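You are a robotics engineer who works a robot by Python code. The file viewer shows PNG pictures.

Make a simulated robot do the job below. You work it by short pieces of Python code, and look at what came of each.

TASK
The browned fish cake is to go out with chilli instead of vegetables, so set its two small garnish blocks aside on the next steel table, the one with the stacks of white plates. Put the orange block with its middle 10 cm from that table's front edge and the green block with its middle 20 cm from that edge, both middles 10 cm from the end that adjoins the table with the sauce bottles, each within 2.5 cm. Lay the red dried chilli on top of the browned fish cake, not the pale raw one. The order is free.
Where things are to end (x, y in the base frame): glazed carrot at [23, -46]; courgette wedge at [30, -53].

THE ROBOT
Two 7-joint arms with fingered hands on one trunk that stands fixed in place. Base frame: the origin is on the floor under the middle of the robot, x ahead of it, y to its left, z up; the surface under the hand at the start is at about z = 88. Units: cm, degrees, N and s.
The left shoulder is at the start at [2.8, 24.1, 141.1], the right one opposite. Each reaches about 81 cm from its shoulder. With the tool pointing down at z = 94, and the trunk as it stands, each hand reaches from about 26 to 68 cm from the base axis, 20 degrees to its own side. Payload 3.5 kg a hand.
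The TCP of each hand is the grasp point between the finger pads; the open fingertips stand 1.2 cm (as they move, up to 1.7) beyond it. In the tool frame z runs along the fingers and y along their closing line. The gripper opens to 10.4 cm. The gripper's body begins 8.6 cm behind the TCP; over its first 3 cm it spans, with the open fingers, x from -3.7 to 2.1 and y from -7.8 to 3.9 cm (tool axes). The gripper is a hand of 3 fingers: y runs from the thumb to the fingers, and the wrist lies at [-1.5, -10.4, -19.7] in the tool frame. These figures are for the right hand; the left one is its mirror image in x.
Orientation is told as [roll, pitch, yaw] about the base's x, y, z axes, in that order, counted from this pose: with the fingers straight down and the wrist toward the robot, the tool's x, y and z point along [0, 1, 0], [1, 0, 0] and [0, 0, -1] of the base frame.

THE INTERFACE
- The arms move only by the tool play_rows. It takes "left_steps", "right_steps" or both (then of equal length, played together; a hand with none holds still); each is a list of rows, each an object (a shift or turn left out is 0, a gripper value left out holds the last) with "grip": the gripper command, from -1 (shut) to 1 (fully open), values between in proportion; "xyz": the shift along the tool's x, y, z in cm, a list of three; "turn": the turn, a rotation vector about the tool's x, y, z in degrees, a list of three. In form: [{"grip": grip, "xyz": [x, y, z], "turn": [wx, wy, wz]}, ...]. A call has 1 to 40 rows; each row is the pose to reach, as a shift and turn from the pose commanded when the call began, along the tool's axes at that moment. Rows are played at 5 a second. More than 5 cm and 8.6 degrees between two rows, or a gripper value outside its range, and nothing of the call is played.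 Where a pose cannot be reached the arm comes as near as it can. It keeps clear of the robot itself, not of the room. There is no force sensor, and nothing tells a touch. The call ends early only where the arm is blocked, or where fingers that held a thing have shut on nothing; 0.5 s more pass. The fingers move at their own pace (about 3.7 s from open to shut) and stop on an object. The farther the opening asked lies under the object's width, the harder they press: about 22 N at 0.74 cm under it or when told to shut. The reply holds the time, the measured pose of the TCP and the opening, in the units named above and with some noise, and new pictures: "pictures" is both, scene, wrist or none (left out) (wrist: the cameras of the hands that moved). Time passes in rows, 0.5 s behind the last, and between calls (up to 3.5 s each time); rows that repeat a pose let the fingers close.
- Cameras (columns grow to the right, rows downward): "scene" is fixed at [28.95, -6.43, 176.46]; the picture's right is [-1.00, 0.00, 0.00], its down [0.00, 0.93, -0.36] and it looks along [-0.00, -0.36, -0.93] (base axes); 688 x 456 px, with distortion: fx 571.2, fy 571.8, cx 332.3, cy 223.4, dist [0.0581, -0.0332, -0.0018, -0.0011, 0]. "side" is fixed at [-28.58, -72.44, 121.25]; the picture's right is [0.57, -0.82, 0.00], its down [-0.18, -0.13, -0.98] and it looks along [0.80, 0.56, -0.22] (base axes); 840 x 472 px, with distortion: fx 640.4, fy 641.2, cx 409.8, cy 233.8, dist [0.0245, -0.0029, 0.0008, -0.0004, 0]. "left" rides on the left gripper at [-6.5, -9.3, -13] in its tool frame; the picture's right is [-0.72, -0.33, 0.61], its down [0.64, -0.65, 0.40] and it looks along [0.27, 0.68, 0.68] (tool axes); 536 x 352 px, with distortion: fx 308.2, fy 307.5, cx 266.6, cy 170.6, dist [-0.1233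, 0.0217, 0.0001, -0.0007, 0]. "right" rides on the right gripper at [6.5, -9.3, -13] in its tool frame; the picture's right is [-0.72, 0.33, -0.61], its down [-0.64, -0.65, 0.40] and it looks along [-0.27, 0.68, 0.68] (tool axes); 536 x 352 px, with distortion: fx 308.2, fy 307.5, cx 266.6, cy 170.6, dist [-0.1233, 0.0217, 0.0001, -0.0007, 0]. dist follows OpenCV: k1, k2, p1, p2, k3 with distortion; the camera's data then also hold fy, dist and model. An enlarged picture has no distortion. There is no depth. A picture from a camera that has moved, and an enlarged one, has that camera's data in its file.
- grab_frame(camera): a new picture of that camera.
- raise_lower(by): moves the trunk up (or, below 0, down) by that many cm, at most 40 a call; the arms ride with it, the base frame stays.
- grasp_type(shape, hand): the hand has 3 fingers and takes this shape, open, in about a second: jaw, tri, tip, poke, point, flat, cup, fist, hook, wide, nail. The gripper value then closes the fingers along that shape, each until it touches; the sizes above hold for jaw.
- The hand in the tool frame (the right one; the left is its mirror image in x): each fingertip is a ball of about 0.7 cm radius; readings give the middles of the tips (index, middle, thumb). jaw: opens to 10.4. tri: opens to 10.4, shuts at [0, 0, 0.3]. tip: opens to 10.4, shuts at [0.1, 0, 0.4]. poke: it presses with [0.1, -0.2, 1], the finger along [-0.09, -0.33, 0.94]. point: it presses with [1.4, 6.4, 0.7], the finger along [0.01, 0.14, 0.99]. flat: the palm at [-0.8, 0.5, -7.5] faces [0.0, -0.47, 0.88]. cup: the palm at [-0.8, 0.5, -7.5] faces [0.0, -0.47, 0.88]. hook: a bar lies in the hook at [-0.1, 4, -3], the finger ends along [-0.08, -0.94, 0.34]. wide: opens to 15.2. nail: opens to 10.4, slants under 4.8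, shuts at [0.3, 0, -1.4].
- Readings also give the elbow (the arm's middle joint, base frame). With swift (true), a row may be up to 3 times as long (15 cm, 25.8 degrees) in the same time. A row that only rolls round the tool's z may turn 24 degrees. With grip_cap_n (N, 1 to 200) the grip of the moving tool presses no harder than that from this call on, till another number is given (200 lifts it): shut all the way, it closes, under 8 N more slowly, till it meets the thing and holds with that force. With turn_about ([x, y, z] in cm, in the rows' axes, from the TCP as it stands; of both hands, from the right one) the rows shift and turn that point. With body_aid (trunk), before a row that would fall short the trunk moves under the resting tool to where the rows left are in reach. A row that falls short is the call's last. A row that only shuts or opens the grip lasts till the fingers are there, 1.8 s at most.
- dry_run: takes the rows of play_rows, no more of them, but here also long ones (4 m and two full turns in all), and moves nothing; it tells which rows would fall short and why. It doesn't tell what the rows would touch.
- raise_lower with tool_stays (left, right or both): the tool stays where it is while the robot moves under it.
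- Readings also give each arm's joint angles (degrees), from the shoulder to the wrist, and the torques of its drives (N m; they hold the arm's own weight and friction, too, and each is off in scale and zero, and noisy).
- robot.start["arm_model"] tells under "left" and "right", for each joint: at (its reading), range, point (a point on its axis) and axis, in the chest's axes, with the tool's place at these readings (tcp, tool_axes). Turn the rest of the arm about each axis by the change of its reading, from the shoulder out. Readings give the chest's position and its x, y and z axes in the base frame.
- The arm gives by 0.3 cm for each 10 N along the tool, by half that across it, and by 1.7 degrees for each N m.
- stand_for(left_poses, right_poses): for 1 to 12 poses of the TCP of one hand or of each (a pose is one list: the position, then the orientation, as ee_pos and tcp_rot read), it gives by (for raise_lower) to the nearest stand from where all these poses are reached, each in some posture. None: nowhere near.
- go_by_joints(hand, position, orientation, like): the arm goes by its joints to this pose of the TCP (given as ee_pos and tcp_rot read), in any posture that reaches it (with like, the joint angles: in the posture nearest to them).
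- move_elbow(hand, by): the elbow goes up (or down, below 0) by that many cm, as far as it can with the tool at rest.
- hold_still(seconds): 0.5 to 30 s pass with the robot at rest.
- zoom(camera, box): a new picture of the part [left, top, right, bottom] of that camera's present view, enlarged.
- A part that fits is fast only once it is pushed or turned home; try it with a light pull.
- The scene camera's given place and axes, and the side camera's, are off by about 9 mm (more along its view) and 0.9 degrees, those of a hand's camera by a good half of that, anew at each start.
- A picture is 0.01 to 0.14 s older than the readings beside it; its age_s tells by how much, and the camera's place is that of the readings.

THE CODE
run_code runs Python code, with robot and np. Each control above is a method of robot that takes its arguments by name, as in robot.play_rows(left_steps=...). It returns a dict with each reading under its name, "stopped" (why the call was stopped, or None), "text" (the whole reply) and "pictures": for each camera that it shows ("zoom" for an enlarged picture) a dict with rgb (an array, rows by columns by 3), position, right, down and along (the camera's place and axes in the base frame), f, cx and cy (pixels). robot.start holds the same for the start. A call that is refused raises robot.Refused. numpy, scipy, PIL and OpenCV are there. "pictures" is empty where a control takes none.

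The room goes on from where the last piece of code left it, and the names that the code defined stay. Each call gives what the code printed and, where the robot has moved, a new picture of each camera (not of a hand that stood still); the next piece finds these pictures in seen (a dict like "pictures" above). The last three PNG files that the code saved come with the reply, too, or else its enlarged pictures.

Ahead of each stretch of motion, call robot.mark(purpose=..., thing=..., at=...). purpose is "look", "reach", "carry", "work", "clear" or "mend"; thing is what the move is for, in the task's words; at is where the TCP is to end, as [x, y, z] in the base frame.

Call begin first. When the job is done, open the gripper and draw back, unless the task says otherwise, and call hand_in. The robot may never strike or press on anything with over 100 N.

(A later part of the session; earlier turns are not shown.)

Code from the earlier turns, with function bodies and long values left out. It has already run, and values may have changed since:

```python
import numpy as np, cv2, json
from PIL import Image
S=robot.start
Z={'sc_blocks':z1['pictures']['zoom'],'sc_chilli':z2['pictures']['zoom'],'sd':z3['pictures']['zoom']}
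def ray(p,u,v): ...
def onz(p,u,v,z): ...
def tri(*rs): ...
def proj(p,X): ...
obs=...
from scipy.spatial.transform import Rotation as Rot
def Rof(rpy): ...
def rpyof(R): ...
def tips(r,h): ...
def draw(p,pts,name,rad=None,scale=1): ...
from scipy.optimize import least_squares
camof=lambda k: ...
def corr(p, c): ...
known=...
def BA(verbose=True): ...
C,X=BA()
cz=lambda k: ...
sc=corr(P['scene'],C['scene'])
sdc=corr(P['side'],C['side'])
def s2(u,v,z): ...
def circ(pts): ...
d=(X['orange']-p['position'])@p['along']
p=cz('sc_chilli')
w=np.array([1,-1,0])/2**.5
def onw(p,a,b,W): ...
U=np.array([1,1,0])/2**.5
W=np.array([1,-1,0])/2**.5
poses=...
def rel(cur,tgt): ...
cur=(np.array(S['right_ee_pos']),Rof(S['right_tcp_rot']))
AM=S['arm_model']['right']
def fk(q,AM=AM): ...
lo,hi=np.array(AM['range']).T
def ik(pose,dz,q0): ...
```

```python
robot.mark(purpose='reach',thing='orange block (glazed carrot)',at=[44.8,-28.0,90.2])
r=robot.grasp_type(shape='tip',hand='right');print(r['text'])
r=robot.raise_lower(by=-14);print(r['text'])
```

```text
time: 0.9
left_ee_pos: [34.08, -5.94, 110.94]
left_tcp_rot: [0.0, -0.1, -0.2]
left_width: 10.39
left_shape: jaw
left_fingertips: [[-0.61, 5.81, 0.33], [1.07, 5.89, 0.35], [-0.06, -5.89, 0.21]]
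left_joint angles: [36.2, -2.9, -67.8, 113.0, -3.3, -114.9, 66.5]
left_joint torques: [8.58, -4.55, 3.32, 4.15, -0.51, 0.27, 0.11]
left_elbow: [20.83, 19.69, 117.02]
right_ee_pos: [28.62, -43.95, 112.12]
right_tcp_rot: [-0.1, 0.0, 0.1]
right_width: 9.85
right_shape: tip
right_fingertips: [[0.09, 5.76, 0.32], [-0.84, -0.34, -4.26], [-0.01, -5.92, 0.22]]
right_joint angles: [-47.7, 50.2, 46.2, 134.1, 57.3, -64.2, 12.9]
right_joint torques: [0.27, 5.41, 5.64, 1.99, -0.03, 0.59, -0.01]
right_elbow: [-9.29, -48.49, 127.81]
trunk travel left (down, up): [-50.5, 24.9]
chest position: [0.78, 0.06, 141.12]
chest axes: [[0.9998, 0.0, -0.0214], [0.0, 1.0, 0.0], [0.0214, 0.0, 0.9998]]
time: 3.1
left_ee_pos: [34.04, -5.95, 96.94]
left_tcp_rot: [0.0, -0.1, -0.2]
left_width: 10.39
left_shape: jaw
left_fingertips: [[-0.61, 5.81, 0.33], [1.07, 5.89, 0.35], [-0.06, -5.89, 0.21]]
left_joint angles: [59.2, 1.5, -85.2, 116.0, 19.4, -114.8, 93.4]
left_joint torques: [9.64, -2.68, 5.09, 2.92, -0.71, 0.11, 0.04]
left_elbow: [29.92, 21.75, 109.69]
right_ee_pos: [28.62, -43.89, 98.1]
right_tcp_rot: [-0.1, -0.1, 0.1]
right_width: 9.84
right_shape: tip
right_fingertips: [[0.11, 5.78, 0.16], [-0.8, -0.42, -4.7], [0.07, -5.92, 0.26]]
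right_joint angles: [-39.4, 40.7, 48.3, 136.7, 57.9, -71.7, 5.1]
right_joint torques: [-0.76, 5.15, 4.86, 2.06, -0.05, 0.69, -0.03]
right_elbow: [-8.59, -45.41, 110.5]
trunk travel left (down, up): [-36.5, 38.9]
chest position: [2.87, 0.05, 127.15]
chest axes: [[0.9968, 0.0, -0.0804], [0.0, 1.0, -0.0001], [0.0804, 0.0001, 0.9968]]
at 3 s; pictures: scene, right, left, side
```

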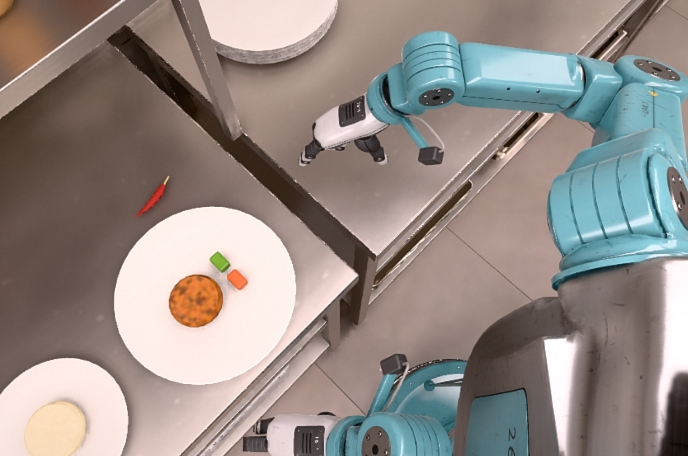

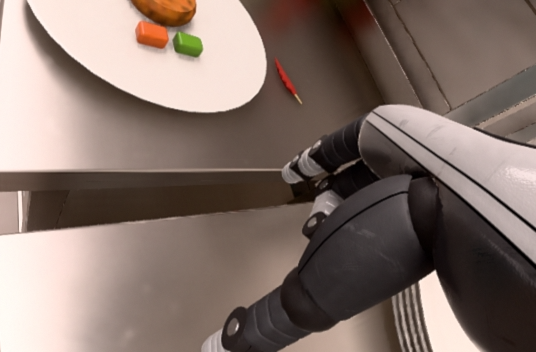

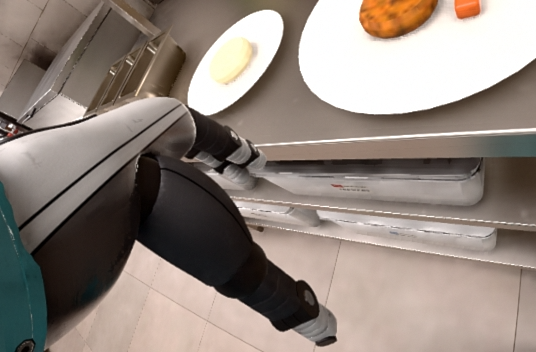

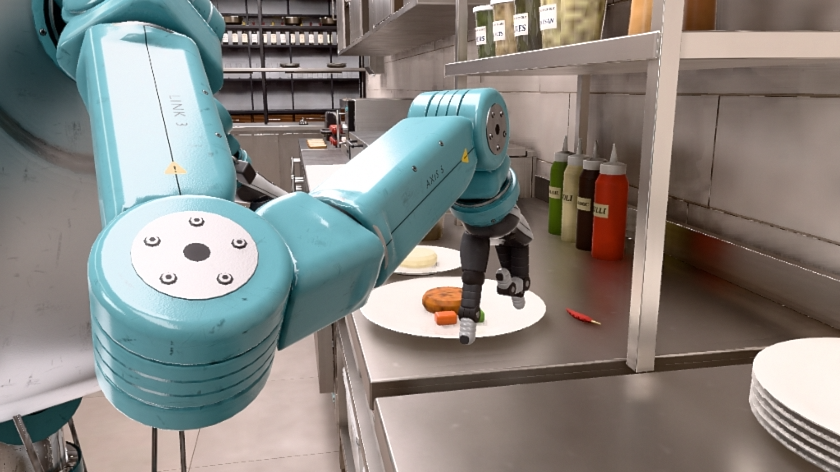

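```python
r1=r
Z['r_2']=robot.zoom(camera='right',box=[120,5,320,120])['pictures']['zoom']
Z['sc_rh2']=robot.zoom(camera='scene',box=[288,125,398,185])['pictures']['zoom']
Z['sd_rh2']=robot.zoom(camera='side',box=[430,280,550,352])['pictures']['zoom']
draw(cz('r_2'),[X[k] for k in('orange','green','chtip','chstem','chbase')],'a.png',scale=2)
draw(cz('sc_rh2'),tips(r1,'right')[[0,2]],'b.png',.75)
draw(cz('sd_rh2'),tips(r1,'right')[[0,2]],'c.png',.75)
```

```text
at 3 s; pictures: a.png, b.png, c.png
```

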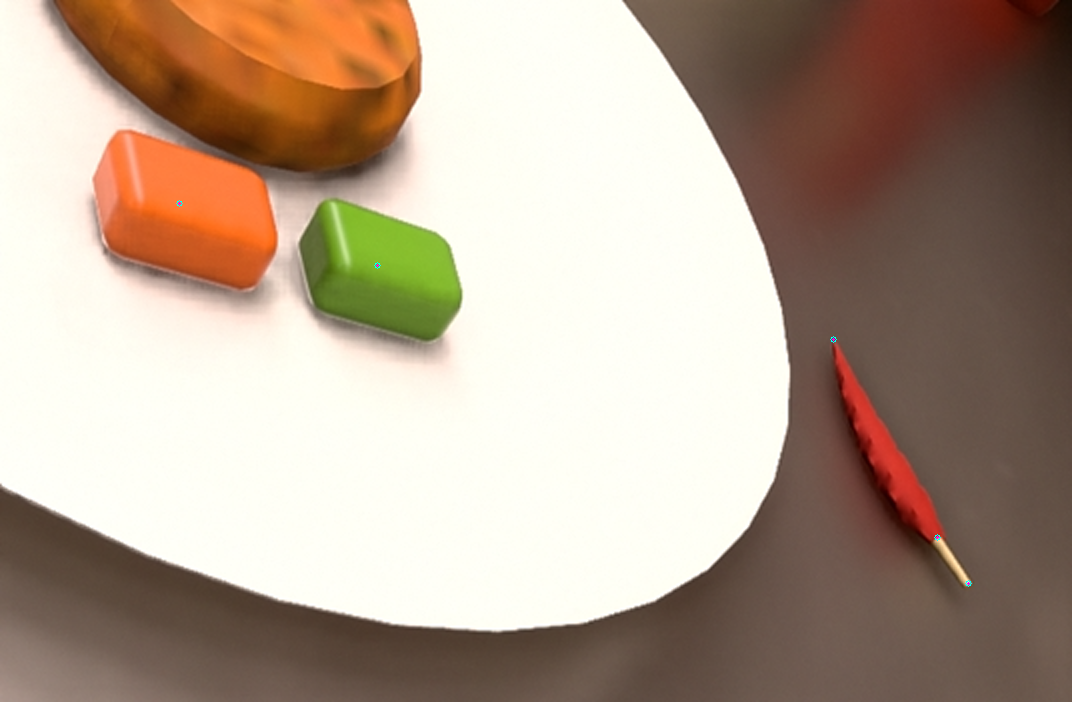

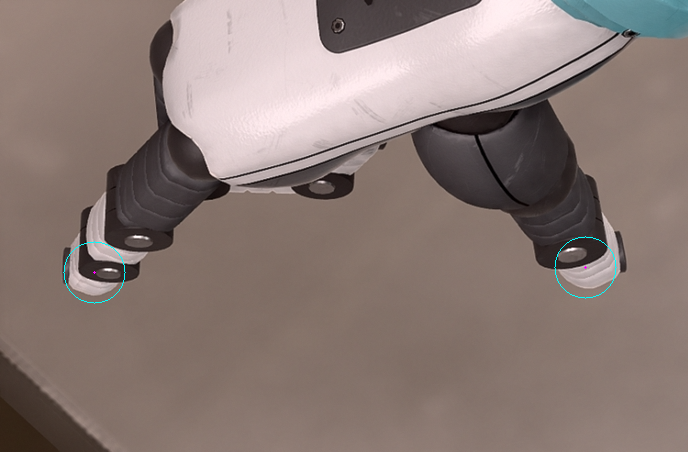

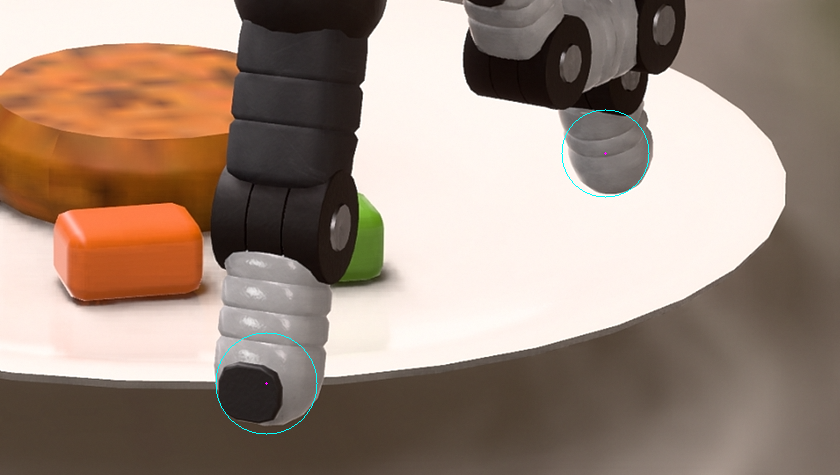

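```python
from scipy.spatial.transform import Slerp
from scipy.interpolate import BSpline
last=r1
def curpose(): return np.array(last['right_ee_pos']),Rof(last['right_tcp_rot'])
def path(ctrl,rpy,n=None,grip=None,rot_span=(0,1),vmax=3.6,wmax=7.5):
    """smooth path from the present pose through control points (B-spline), eased; rotation over rot_span of the time"""
    p0,Ra=curpose();Rb=Rof(rpy)
    cp=np.array([p0]+[np.array(c,float) for c in ctrl]);k=min(2,len(cp)-1)
    t=np.r_[[0]*k,np.linspace(0,1,len(cp)-k+1),[1]*k]
    pts=BSpline(t,cp,k)(np.linspace(0,1,400));L=np.r_[0,np.cumsum(np.linalg.norm(np.diff(pts,axis=0),axis=1))]
    rv=Rot.from_matrix(Ra.T@Rb).as_rotvec();ang=np.degrees(np.linalg.norm(rv))
    if n is None: n=int(np.ceil(max(3,1.5*L[-1]/vmax,1.5*ang/wmax/(rot_span[1]-rot_span[0]))))
    ease=lambda s:3*s*s-2*s**3
    rows=[]
    for i in range(1,n+1):
        s=ease(i/n);p=np.array([np.interp(s*L[-1],L,pts[:,j]) for j in range(3)])
        a=ease(np.clip((i/n-rot_span[0])/(rot_span[1]-rot_span[0]),0,1))
        row={'xyz':[float(x) for x in Ra.T@(p-p0)],'turn':[float(x) for x in np.degrees(rv*a)]}
        if grip is not None:
            g=grip(i/n) if callable(grip) else grip
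            if g is not None: row['grip']=float(g)
        rows.append(row)
    return rows
def show(r):
    print('stopped',r['stopped'],'t',r['time'])
    for k in('ee_pos','tcp_rot','width','fingertips','joint angles','joint torques','elbow'): print(' ',k,r['right_'+k])
    print('  chest',r['chest position'],'left',r['left_ee_pos'])
    T=tips(r,'right');print('  tips(u,w,z)',np.c_[T@U,T@W,T[:,2]].round(2).tolist())
def play(rows,**kw):
    global last
    last=robot.play_rows(right_steps=rows,**kw);show(last);return last
uw=lambda u,w,z:u*U+w*W+np.array([0,0,z])
for n,(a,b) in {'orange':(185,210),'green':(380,269),'chtip':(834,342),'chstem':(967,584),'chbase':(938,539)}.items(): obs[n].append(('r_2',(a+.5)/2-.5,(b+.5)/2-.5))
t1=tips(r1,'right')
known+=[('sc_rh2',t1[0],94,268,.15),('sc_rh2',t1[2],589,259,.15),('sd_rh2',t1[0],610,153,.12),('sd_rh2',t1[2],270,374,.15)]
C,X=BA()
tgt=np.r_[X['orange'][:2],93.3]
rows=path([[39,-33.5,98],tgt],[0,0,45],grip=-0.38)
d=robot.dry_run(right_steps=rows);print(len(rows),d['text'])
if 'every row is in reach' in d['text']:
    robot.mark(purpose='reach',thing='orange block (glazed carrot)',at=[float(tgt[0]),float(tgt[1]),90.2])
    play(rows)
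```

```text
cost 14.080316331782193 122 max 1.5270046130613597
scene [-0.17  0.6   1.24 -1.07 -0.72  0.57]
side [ 0.02 -0.39  0.15 -0.16  0.59  0.63]
right [-0.26 -0.46  0.37  0.28  0.07 -0.12]
left [-0.25  0.03 -0.7   0.19 -0.12 -0.35]
orange [ 44.92 -28.02  89.61] [0.14 0.09 0.13]
green [ 47.77 -30.85  89.61] [0.16 0.09 0.13]
caketop [ 50.82 -24.81  90.97] [0.17 0.1  0.14]
chtip [ 62.28 -39.05  88.09] [0.22 0.12 0.17]
chstem [ 57.33 -45.99  88.63] [0.19 0.11 0.16]
chbase [ 57.88 -44.58  88.61] [0.2  0.11 0.16]
c1 [ 26.28 -29.05  87.83] [0.11 0.1  0.15]
c2 [ 23.19 -32.18  87.92] [0.11 0.1  0.15]
10 every row is in reach
right fingertips at the last pose, as now bent (base frame): [[49.0, -23.8, 93.0], [45.4, -28.9, 97.9], [40.8, -32.3, 93.0]]
stopped None t 5.6
  ee_pos [45.0, -27.87, 93.06]
  tcp_rot [-0.2, 0.2, 45.0]
  width 3.04
  fingertips [[0.06, 2.23, 0.44], [-0.8, -0.42, -4.7], [-0.01, -2.41, 0.29]]
  joint angles [21.3, 51.7, -20.7, 108.6, 66.0, -65.8, -18.5]
  joint torques [7.88, 5.91, 6.07, 2.78, 0.16, 0.63, -0.04]
  elbow [13.17, -46.79, 109.11]
  chest [2.92, 0.04, 127.14] left [34.14, -5.97, 96.94]
  tips(u,w,z) [[14.34, 51.47, 92.61], [11.71, 52.31, 97.76], [9.7, 51.54, 92.78]]
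at 6 s; pictures: scene, right, side
```

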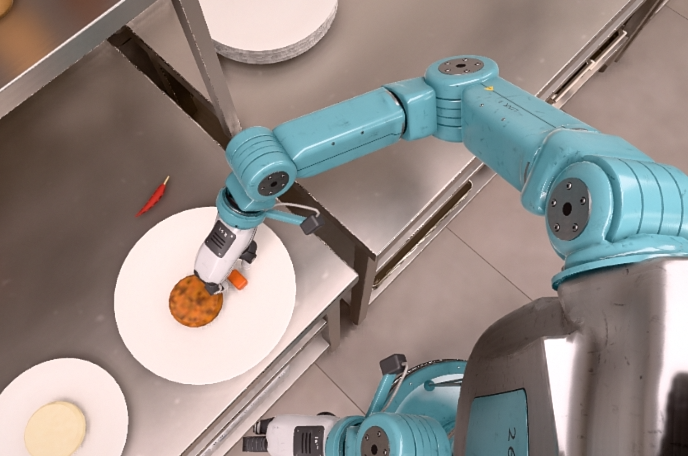

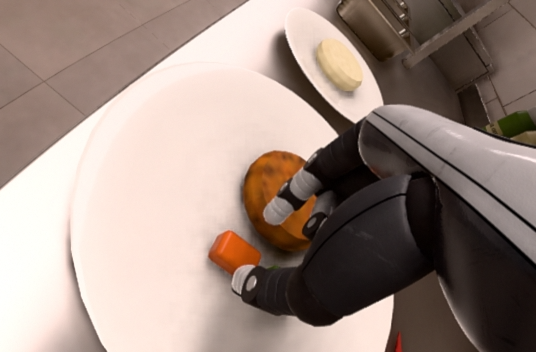

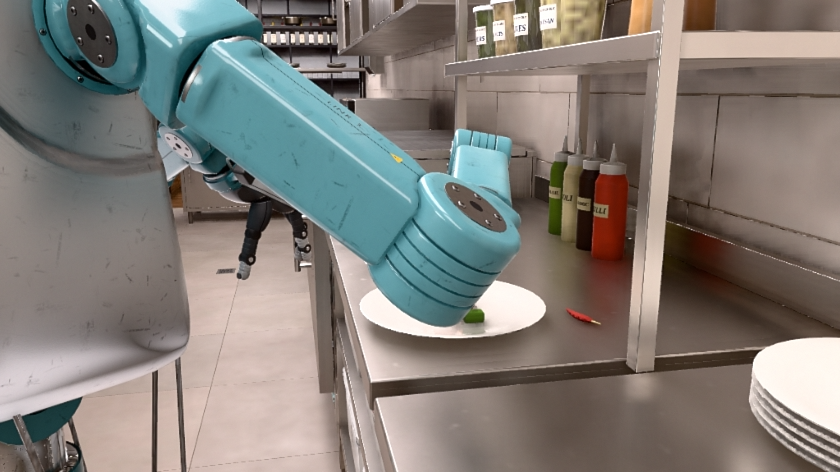

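```python
zz=robot.zoom(camera='scene',box=[165,240,275,332]);Z['sc_3']=zz['pictures']['zoom'];print(zz['text'])
Z['r_3']=robot.zoom(camera='right',box=[170,140,370,310])['pictures']['zoom']
T=tips(last,'right')
draw(cz('sc_3'),[T[0],T[2],X['orange'],X['caketop']],'a.png',.75,scale=2)
draw(cz('r_3'),[T[0],T[2],X['orange'],X['caketop']],'b.png',.75,scale=2)
for k in('orange','green','caketop'):print(k,X[k]@U,X[k]@W)
```

```text
4.93 times; it has an f, cx and cy of its own
orange 11.95304879762782 51.57504340763972
green 11.966063632239688 55.59110591095392
caketop 18.39252057776841 53.482367842949785
at 6 s; pictures: a.png, b.png
```

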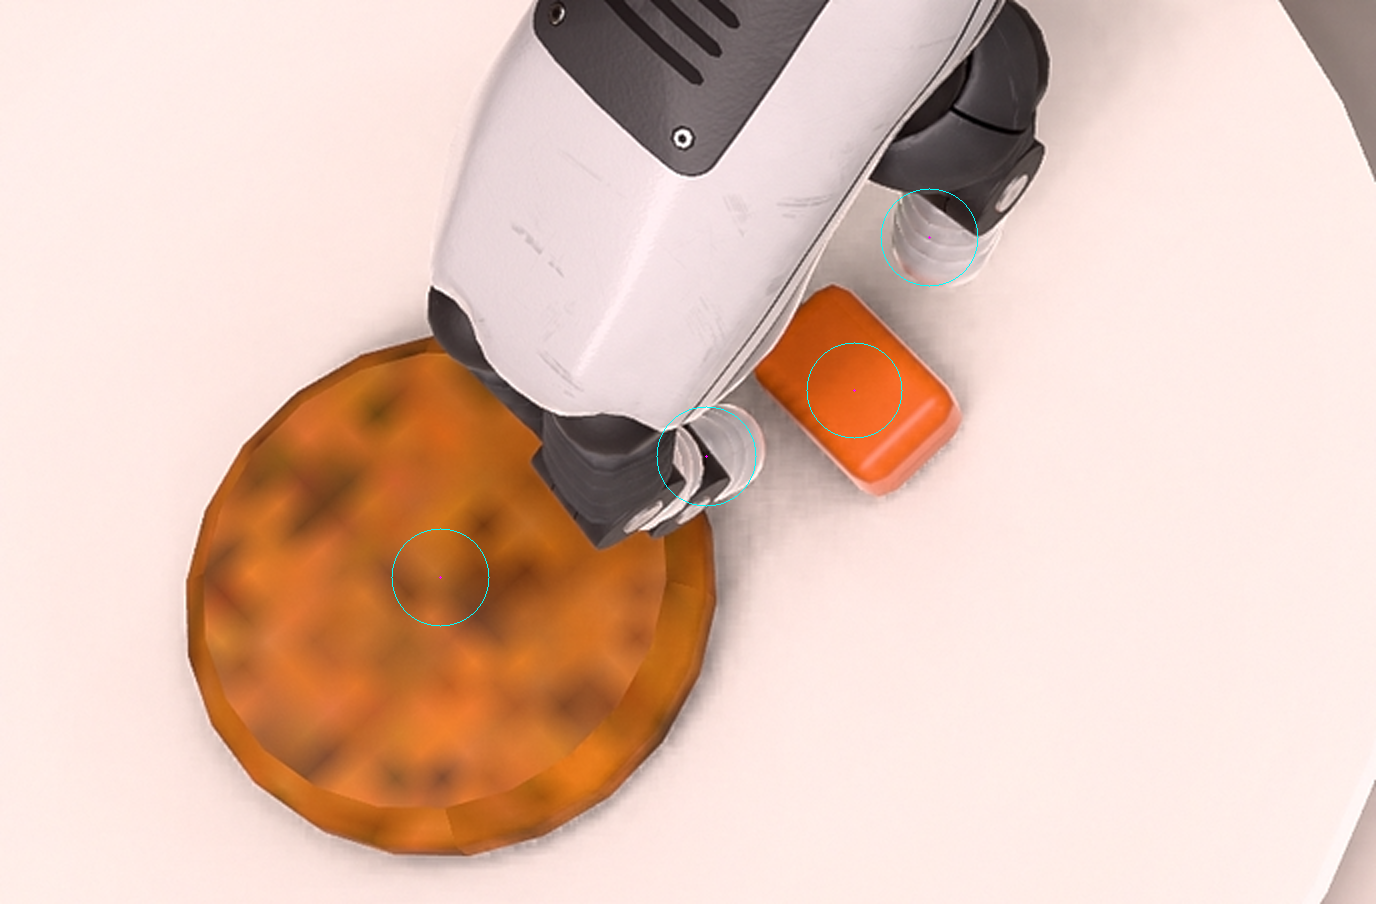

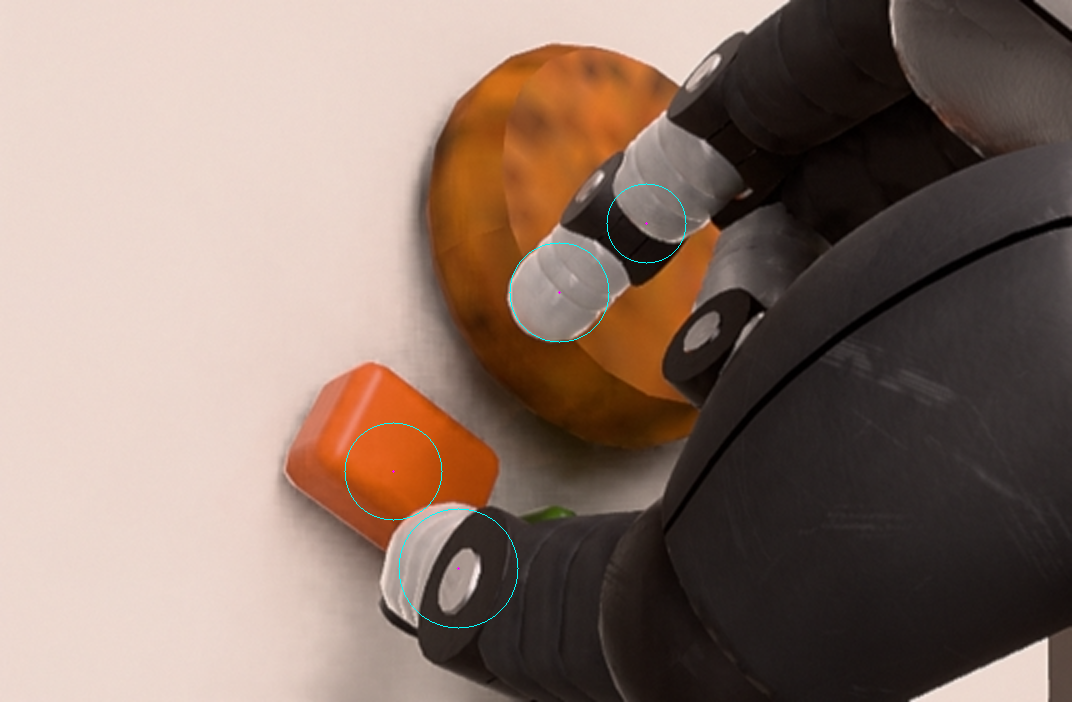

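```python
tgt=uw(11.97,51.42,90.18)
robot.mark(purpose='reach',thing='orange block (glazed carrot)',at=[float(a) for a in tgt])
rows=path([uw(11.97,51.42,92.3),tgt],[0,0,45],n=6,grip=-0.47)
rows+=[dict(rows[-1]),dict(rows[-1],grip=-1.0)]
play(rows,grip_cap_n=6)
Z['sc_4']=robot.zoom(camera='scene',box=[165,240,275,332])['pictures']['zoom']
Z['r_4']=robot.zoom(camera='right',box=[170,140,370,310])['pictures']['zoom']
T=tips(last,'right')
draw(cz('sc_4'),[T[0],T[2],X['orange'],X['caketop']],'a.png',.75,scale=2)
draw(cz('r_4'),[T[0],T[2],X['orange'],X['caketop']],'b.png',.75,scale=2)
```

```text
stopped None t 8.4
  ee_pos [44.9, -27.98, 90.36]
  tcp_rot [0.2, -0.3, 44.9]
  width 1.62
  fingertips [[-0.04, 1.39, 0.4], [-0.93, -0.33, -5.08], [0.02, -1.67, 0.34]]
  joint angles [19.1, 50.3, -21.5, 105.6, 65.3, -62.2, -21.4]
  joint torques [7.77, 6.13, 5.83, 2.91, 0.27, 0.56, -0.01]
  elbow [12.52, -46.66, 108.23]
  chest [2.92, 0.04, 127.14] left [34.14, -5.97, 96.92]
  tips(u,w,z) [[13.36, 51.57, 89.97], [11.61, 52.48, 95.43], [10.3, 51.51, 90.01]]
at 8 s; pictures: scene, right, side, a.png, b.png
```

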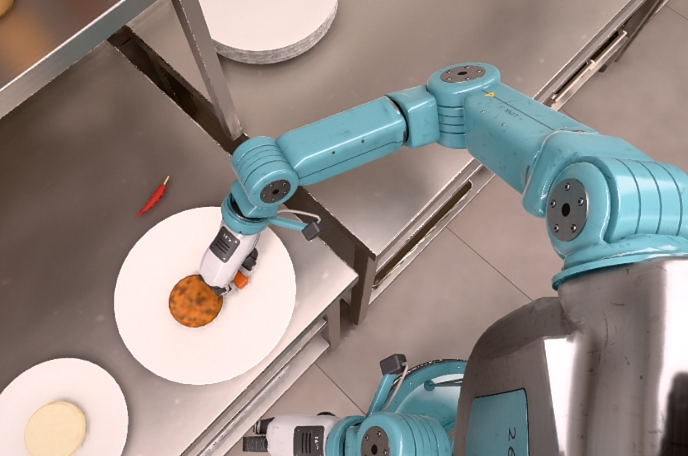

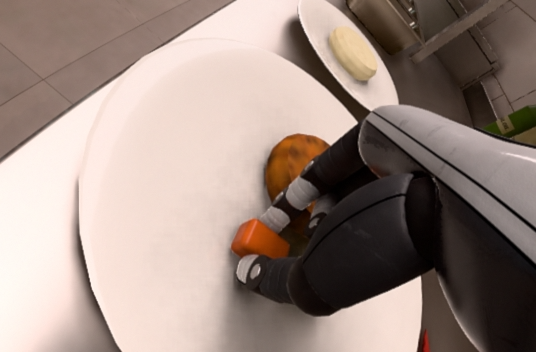

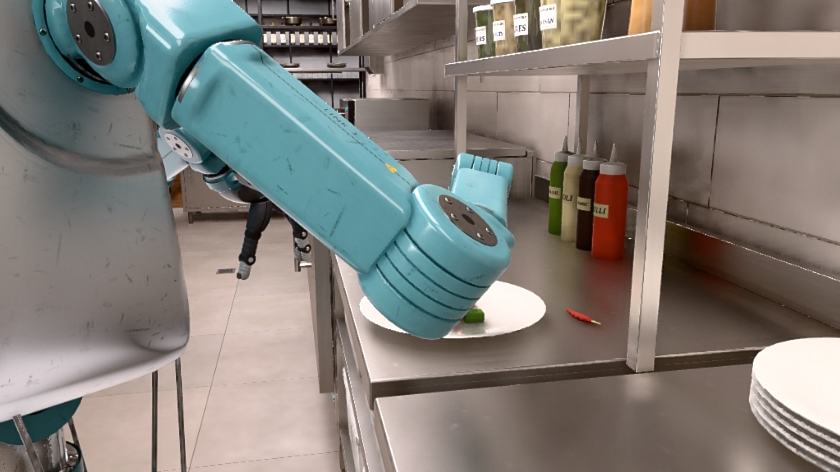

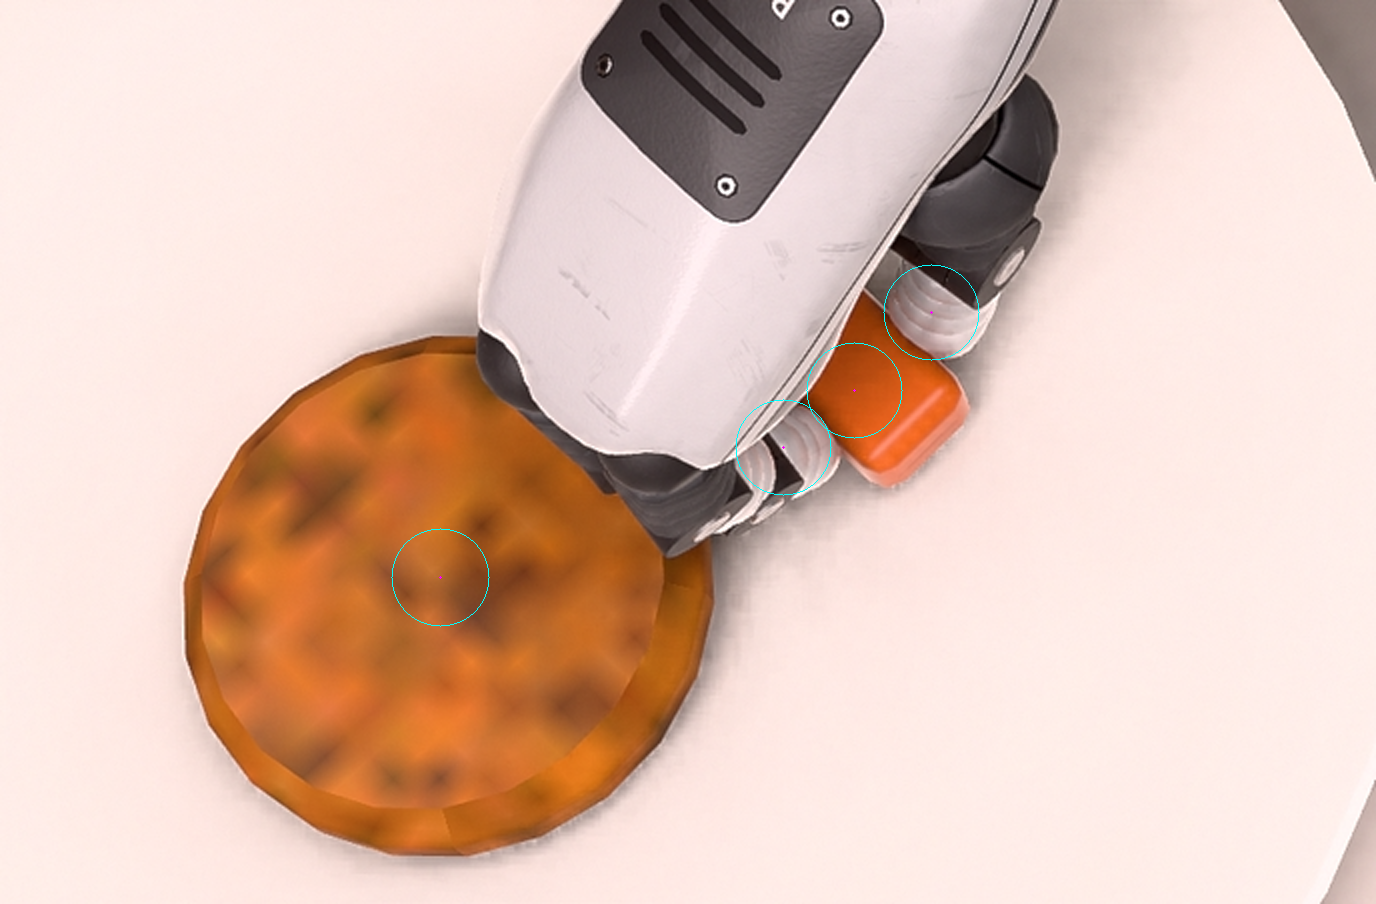

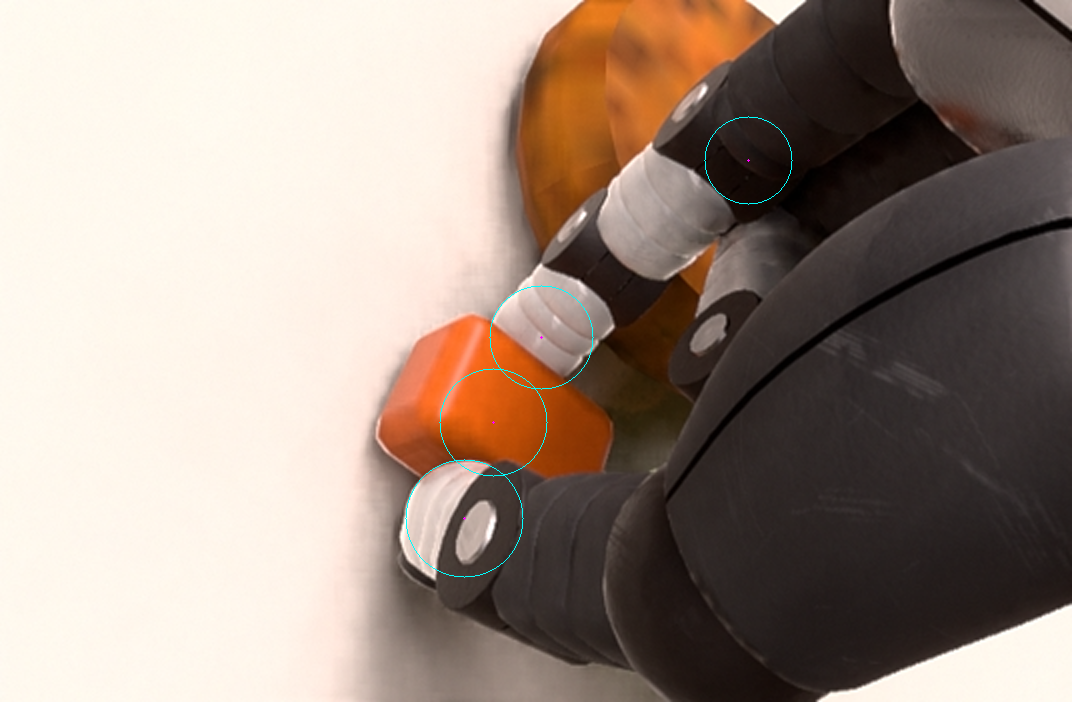

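```python
cmd=[np.array([44.8,-28.02,90.40]),Rof([0.2,-0.2,45])]
def curpose(): return cmd[0].copy(),cmd[1].copy()
def play(rows,**kw):
    global last
    last=robot.play_rows(right_steps=rows,**kw);show(last)
    if last['stopped'] is None:
        cmd[0]=cmd[0]+cmd[1]@np.array(rows[-1].get('xyz',[0,0,0]));cmd[1]=cmd[1]@Rot.from_rotvec(np.radians(rows[-1].get('turn',[0,0,0]))).as_matrix()
    else:
        cmd[0],cmd[1]=np.array(last['right_ee_pos']),Rof(last['right_tcp_rot'])
    print('  cmd',cmd[0],rpyof(cmd[1]));return last
def checked(rows):
    d=robot.dry_run(right_steps=rows);print(len(rows),d['text'].split('\n')[0])
    assert 'every row is in reach' in d['text'],d['text']
    return rows
put=np.array([23.3,-46.15,89.45])
p0=cmd[0]
rows=checked(path([p0+[0,0,2],p0+[0,0,6],put+[0,0,7],put+[0,0,1.5]],[0,0,45],n=16))
robot.mark(purpose='carry',thing='orange block (glazed carrot)',at=put.tolist())
play(rows)
Z['sc_5']=robot.zoom(camera='scene',box=[325,125,425,205])['pictures']['zoom']
Z['r_5']=robot.zoom(camera='right',box=[170,140,370,310])['pictures']['zoom']
Z['sd_5']=robot.zoom(camera='side',box=[430,370,580,465])['pictures']['zoom']
```

```text
16 every row is in reach
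stopped None t 11.9
  ee_pos [23.37, -46.08, 90.89]
  tcp_rot [0.0, 0.0, 44.7]
  width 1.42
  fingertips [[-0.04, 1.39, 0.4], [-0.77, -0.27, -5.77], [0.02, -1.67, 0.34]]
  joint angles [-44.7, 42.5, 46.8, 113.7, 91.1, -71.7, -62.7]
  joint torques [-1.01, 5.59, 5.67, 2.5, 0.43, 0.34, 0.02]
  elbow [-9.19, -45.93, 111.64]
  chest [2.98, 0.07, 127.01] left [34.14, -5.97, 96.92]
  tips(u,w,z) [[-14.67, 49.16, 90.49], [-16.33, 49.88, 96.66], [-17.73, 49.08, 90.55]]
  cmd [ 23.3  -46.15  90.95] [ 0.  0. 45.]
at 12 s; pictures: scene, right, side, 050_zoom.png, 051_zoom.png, 052_zoom.png
```

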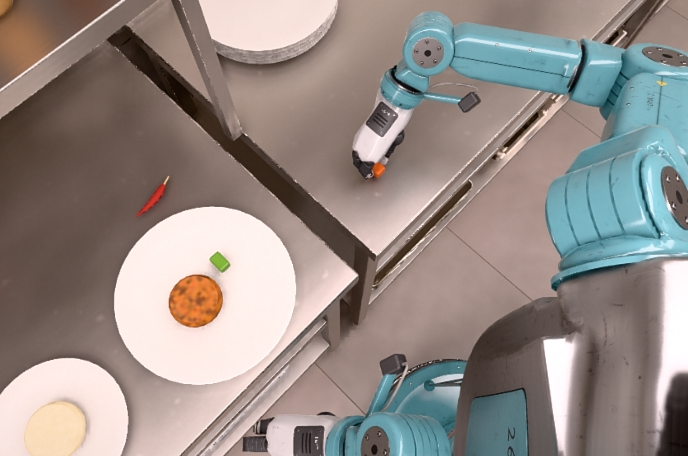

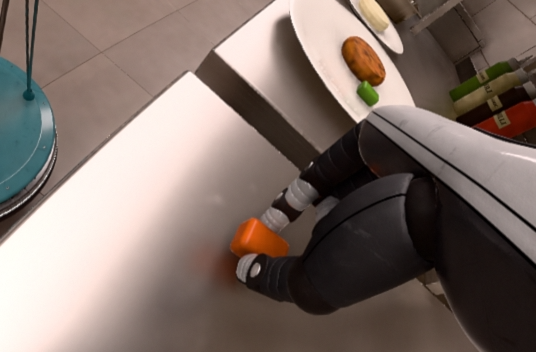

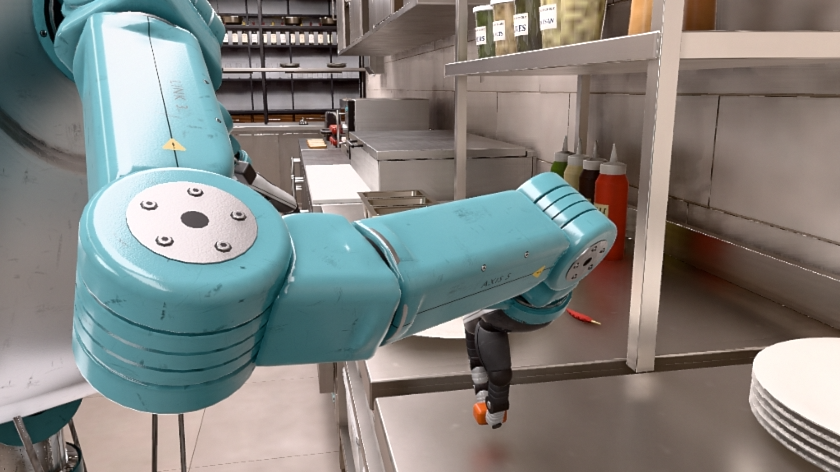

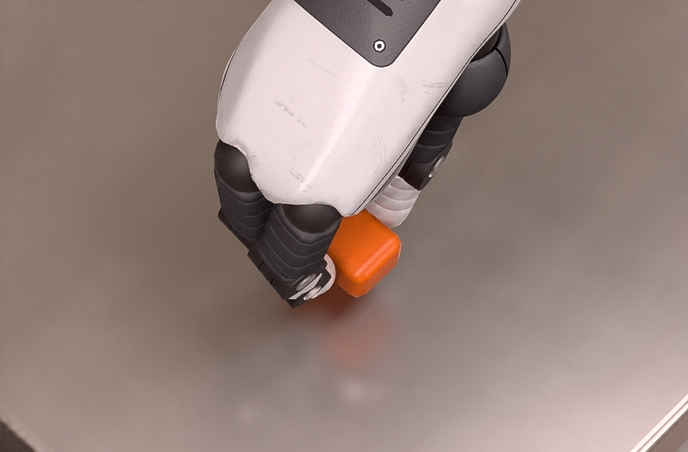

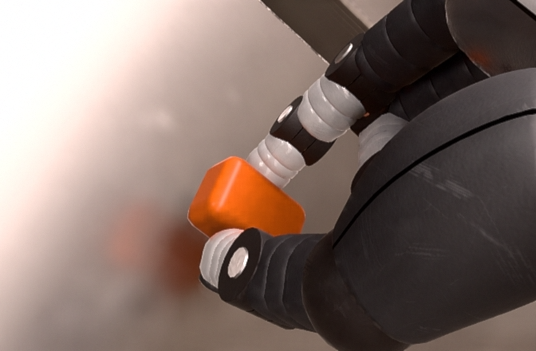

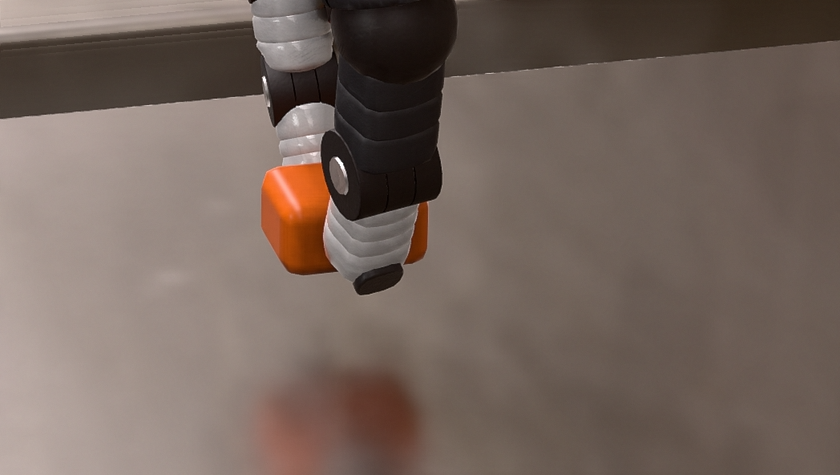

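```python
put=np.array([23.27,-46.18,89.40])
robot.mark(purpose='carry',thing='orange block (glazed carrot)',at=put.tolist())
play(path([put],[0,0,45],n=4))
robot.mark(purpose='clear',thing='orange block (glazed carrot)',at=put.tolist())
play([{'grip':-0.2}])
Z['sd_6']=robot.zoom(camera='side',box=[430,370,580,465])['pictures']['zoom']
Z['r_6']=robot.zoom(camera='right',box=[170,140,370,310])['pictures']['zoom']
assert last['right_width']>3.2
g=np.r_[X['green'][:2],93.2]
p0=cmd[0]
rows=checked(path([p0+[0,0,3],p0+[0,0,7],g+[0,0,3.5],g],[0,0,-45],n=19,rot_span=(.13,1),grip=lambda s:-0.02 if s>.3 else None))
robot.mark(purpose='reach',thing='green block (courgette wedge)',at=[float(g[0]),float(g[1]),90.25])
play(rows)
Z['r_7']=robot.zoom(camera='right',box=[170,140,370,310])['pictures']['zoom']
Z['sd_7']=robot.zoom(camera='side',box=[415,255,535,335])['pictures']['zoom']
T=tips(last,'right')
Image.fromarray(Z['sd_6']['rgb']).save('c.png')
draw(cz('sd_7'),[T[0],T[2],X['green'],X['caketop']],'a.png',.75)
draw(cz('r_7'),[T[0],T[2],X['green'],X['caketop']],'b.png',.75,scale=2)
```

```text
stopped None t 13.0
  ee_pos [23.28, -46.25, 89.42]
  tcp_rot [0.0, 0.1, 44.7]
  width 1.42
  fingertips [[-0.04, 1.39, 0.4], [-0.77, -0.27, -5.77], [0.02, -1.67, 0.34]]
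  joint angles [-43.6, 42.1, 44.4, 111.6, 90.2, -70.5, -64.6]
  joint torques [-1.35, 5.46, 5.38, 1.82, 0.33, 0.28, -0.07]
  elbow [-9.55, -45.81, 111.44]
  chest [2.98, 0.08, 127.01] left [34.14, -5.96, 96.93]
  tips(u,w,z) [[-14.85, 49.21, 89.02], [-16.51, 49.93, 95.19], [-17.91, 49.14, 89.08]]
  cmd [ 23.27 -46.18  89.4 ] [ 0.  0. 45.]
stopped None t 14.6
  ee_pos [23.28, -46.27, 89.38]
  tcp_rot [0.0, 0.1, 44.7]
  width 4.09
  fingertips [[0.05, 2.7, 0.43], [-0.91, -0.43, -4.77], [-0.02, -2.99, 0.26]]
  joint angles [-43.6, 42.1, 44.3, 111.6, 90.2, -70.5, -64.6]
  joint torques [-1.47, 6.06, 5.66, 2.4, 0.52, 0.24, -0.01]
  elbow [-9.55, -45.81, 111.44]
  chest [2.98, 0.07, 127.01] left [34.14, -5.97, 96.92]
  tips(u,w,z) [[-13.56, 49.14, 88.95], [-16.68, 50.09, 94.15], [-19.25, 49.18, 89.13]]
  cmd [ 23.27 -46.18  89.4 ] [ 0.  0. 45.]
19 every row is in reach
stopped None t 18.6
  ee_pos [47.78, -30.79, 93.01]
  tcp_rot [0.0, 0.4, -44.9]
  width 4.89
  fingertips [[0.0, 3.16, 0.35], [-0.89, -0.41, -4.74], [0.04, -3.26, 0.26]]
  joint angles [25.6, 29.3, -23.6, 111.9, 1.5, -104.6, 65.8]
  joint torques [10.12, 2.68, 3.85, 3.38, -0.5, 0.29, 0.02]
  elbow [17.06, -37.62, 102.7]
  chest [2.92, 0.1, 127.09] left [34.15, -5.97, 96.92]
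  tips(u,w,z) [[12.02, 58.71, 92.64], [11.12, 55.18, 97.75], [12.05, 52.3, 92.77]]
  cmd [ 47.77 -30.85  93.2 ] [  0.   0. -45.]
at 19 s; pictures: scene, right, side, c.png, a.png, b.png
```

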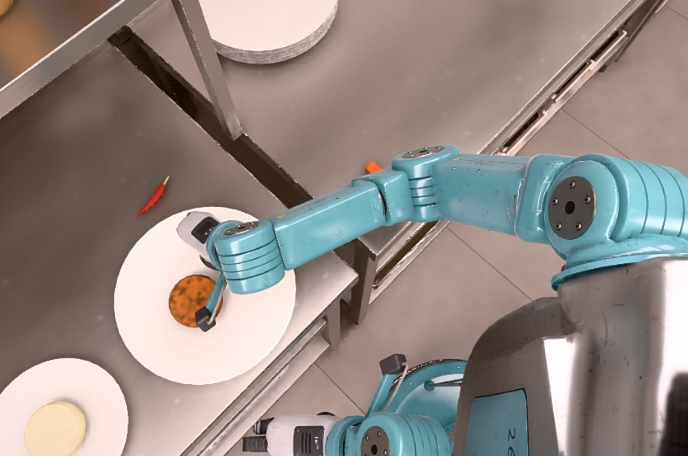

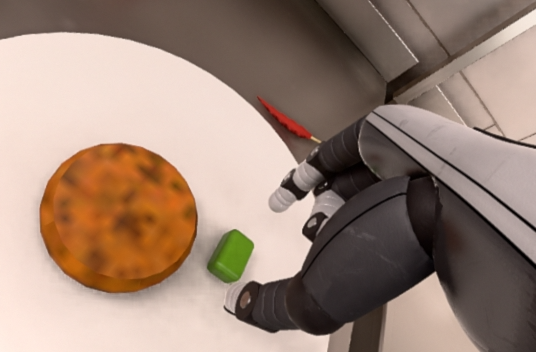

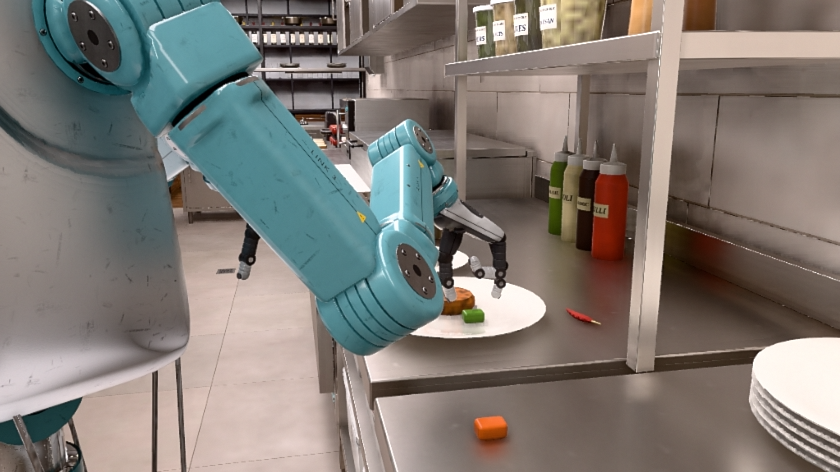

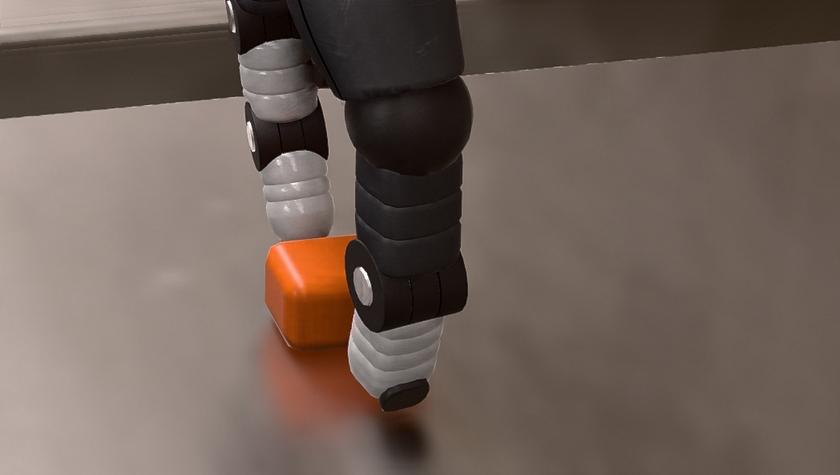

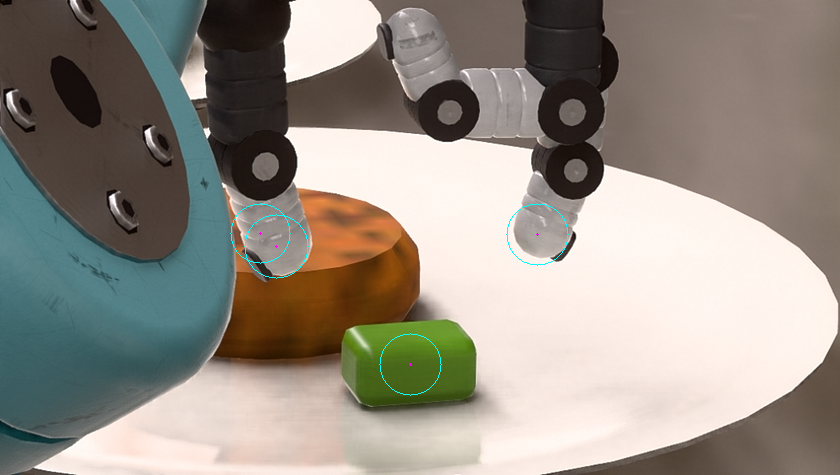

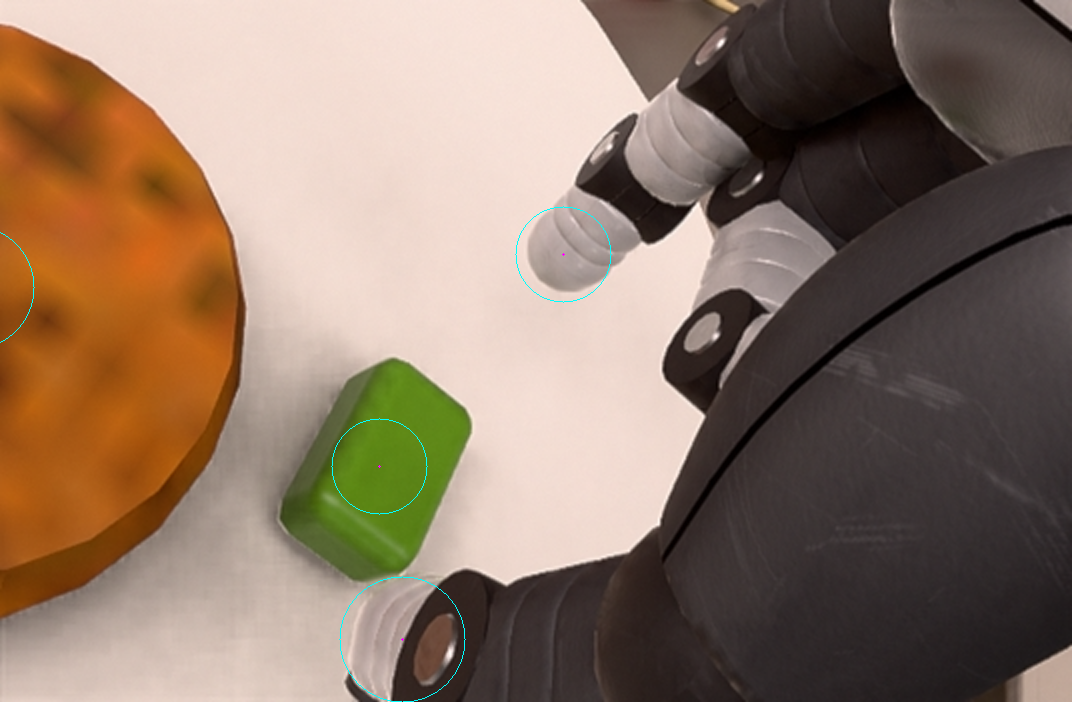

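```python
Z['r_ch7']=robot.zoom(camera='right',box=[240,85,335,150])['pictures']['zoom']
tgt=uw(11.92,55.62,90.33)
robot.mark(purpose='reach',thing='green block (courgette wedge)',at=[float(a) for a in tgt])
rows=path([tgt],[0,0,-45],n=5,grip=-0.2)
rows+=[dict(rows[-1],grip=-1.0)]
play(rows,grip_cap_n=6)
Z['r_8']=robot.zoom(camera='right',box=[170,140,370,310])['pictures']['zoom']
Z['sd_8']=robot.zoom(camera='side',box=[415,255,535,335])['pictures']['zoom']
T=tips(last,'right')
draw(cz('sd_8'),[T[0],T[2],X['green']],'a.png',.75)
draw(cz('r_8'),[T[0],T[2],X['green']],'b.png',.75,scale=2)
draw(cz('r_ch7'),[X[k] for k in('chtip','chstem','chbase')],'c.png',scale=2)
```

```text
stopped None t 21.4
  ee_pos [47.75, -30.93, 90.14]
  tcp_rot [0.0, 0.4, -44.9]
  width 2.64
  fingertips [[0.1, 1.81, 0.44], [-0.84, -0.4, -5.18], [-0.02, -2.25, 0.29]]
  joint angles [23.0, 28.9, -24.4, 108.9, -0.2, -99.6, 67.2]
  joint torques [9.36, 3.02, 4.11, 3.75, -0.46, 0.31, -0.01]
  elbow [16.0, -37.62, 102.1]
  chest [2.91, 0.09, 127.09] left [34.14, -5.97, 96.92]
  tips(u,w,z) [[12.0, 57.44, 89.69], [11.05, 55.27, 95.32], [11.87, 53.38, 89.87]]
  cmd [ 47.76 -30.9   90.33] [  0.   0. -45.]
at 21 s; pictures: scene, right, side, a.png, b.png, c.png
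```

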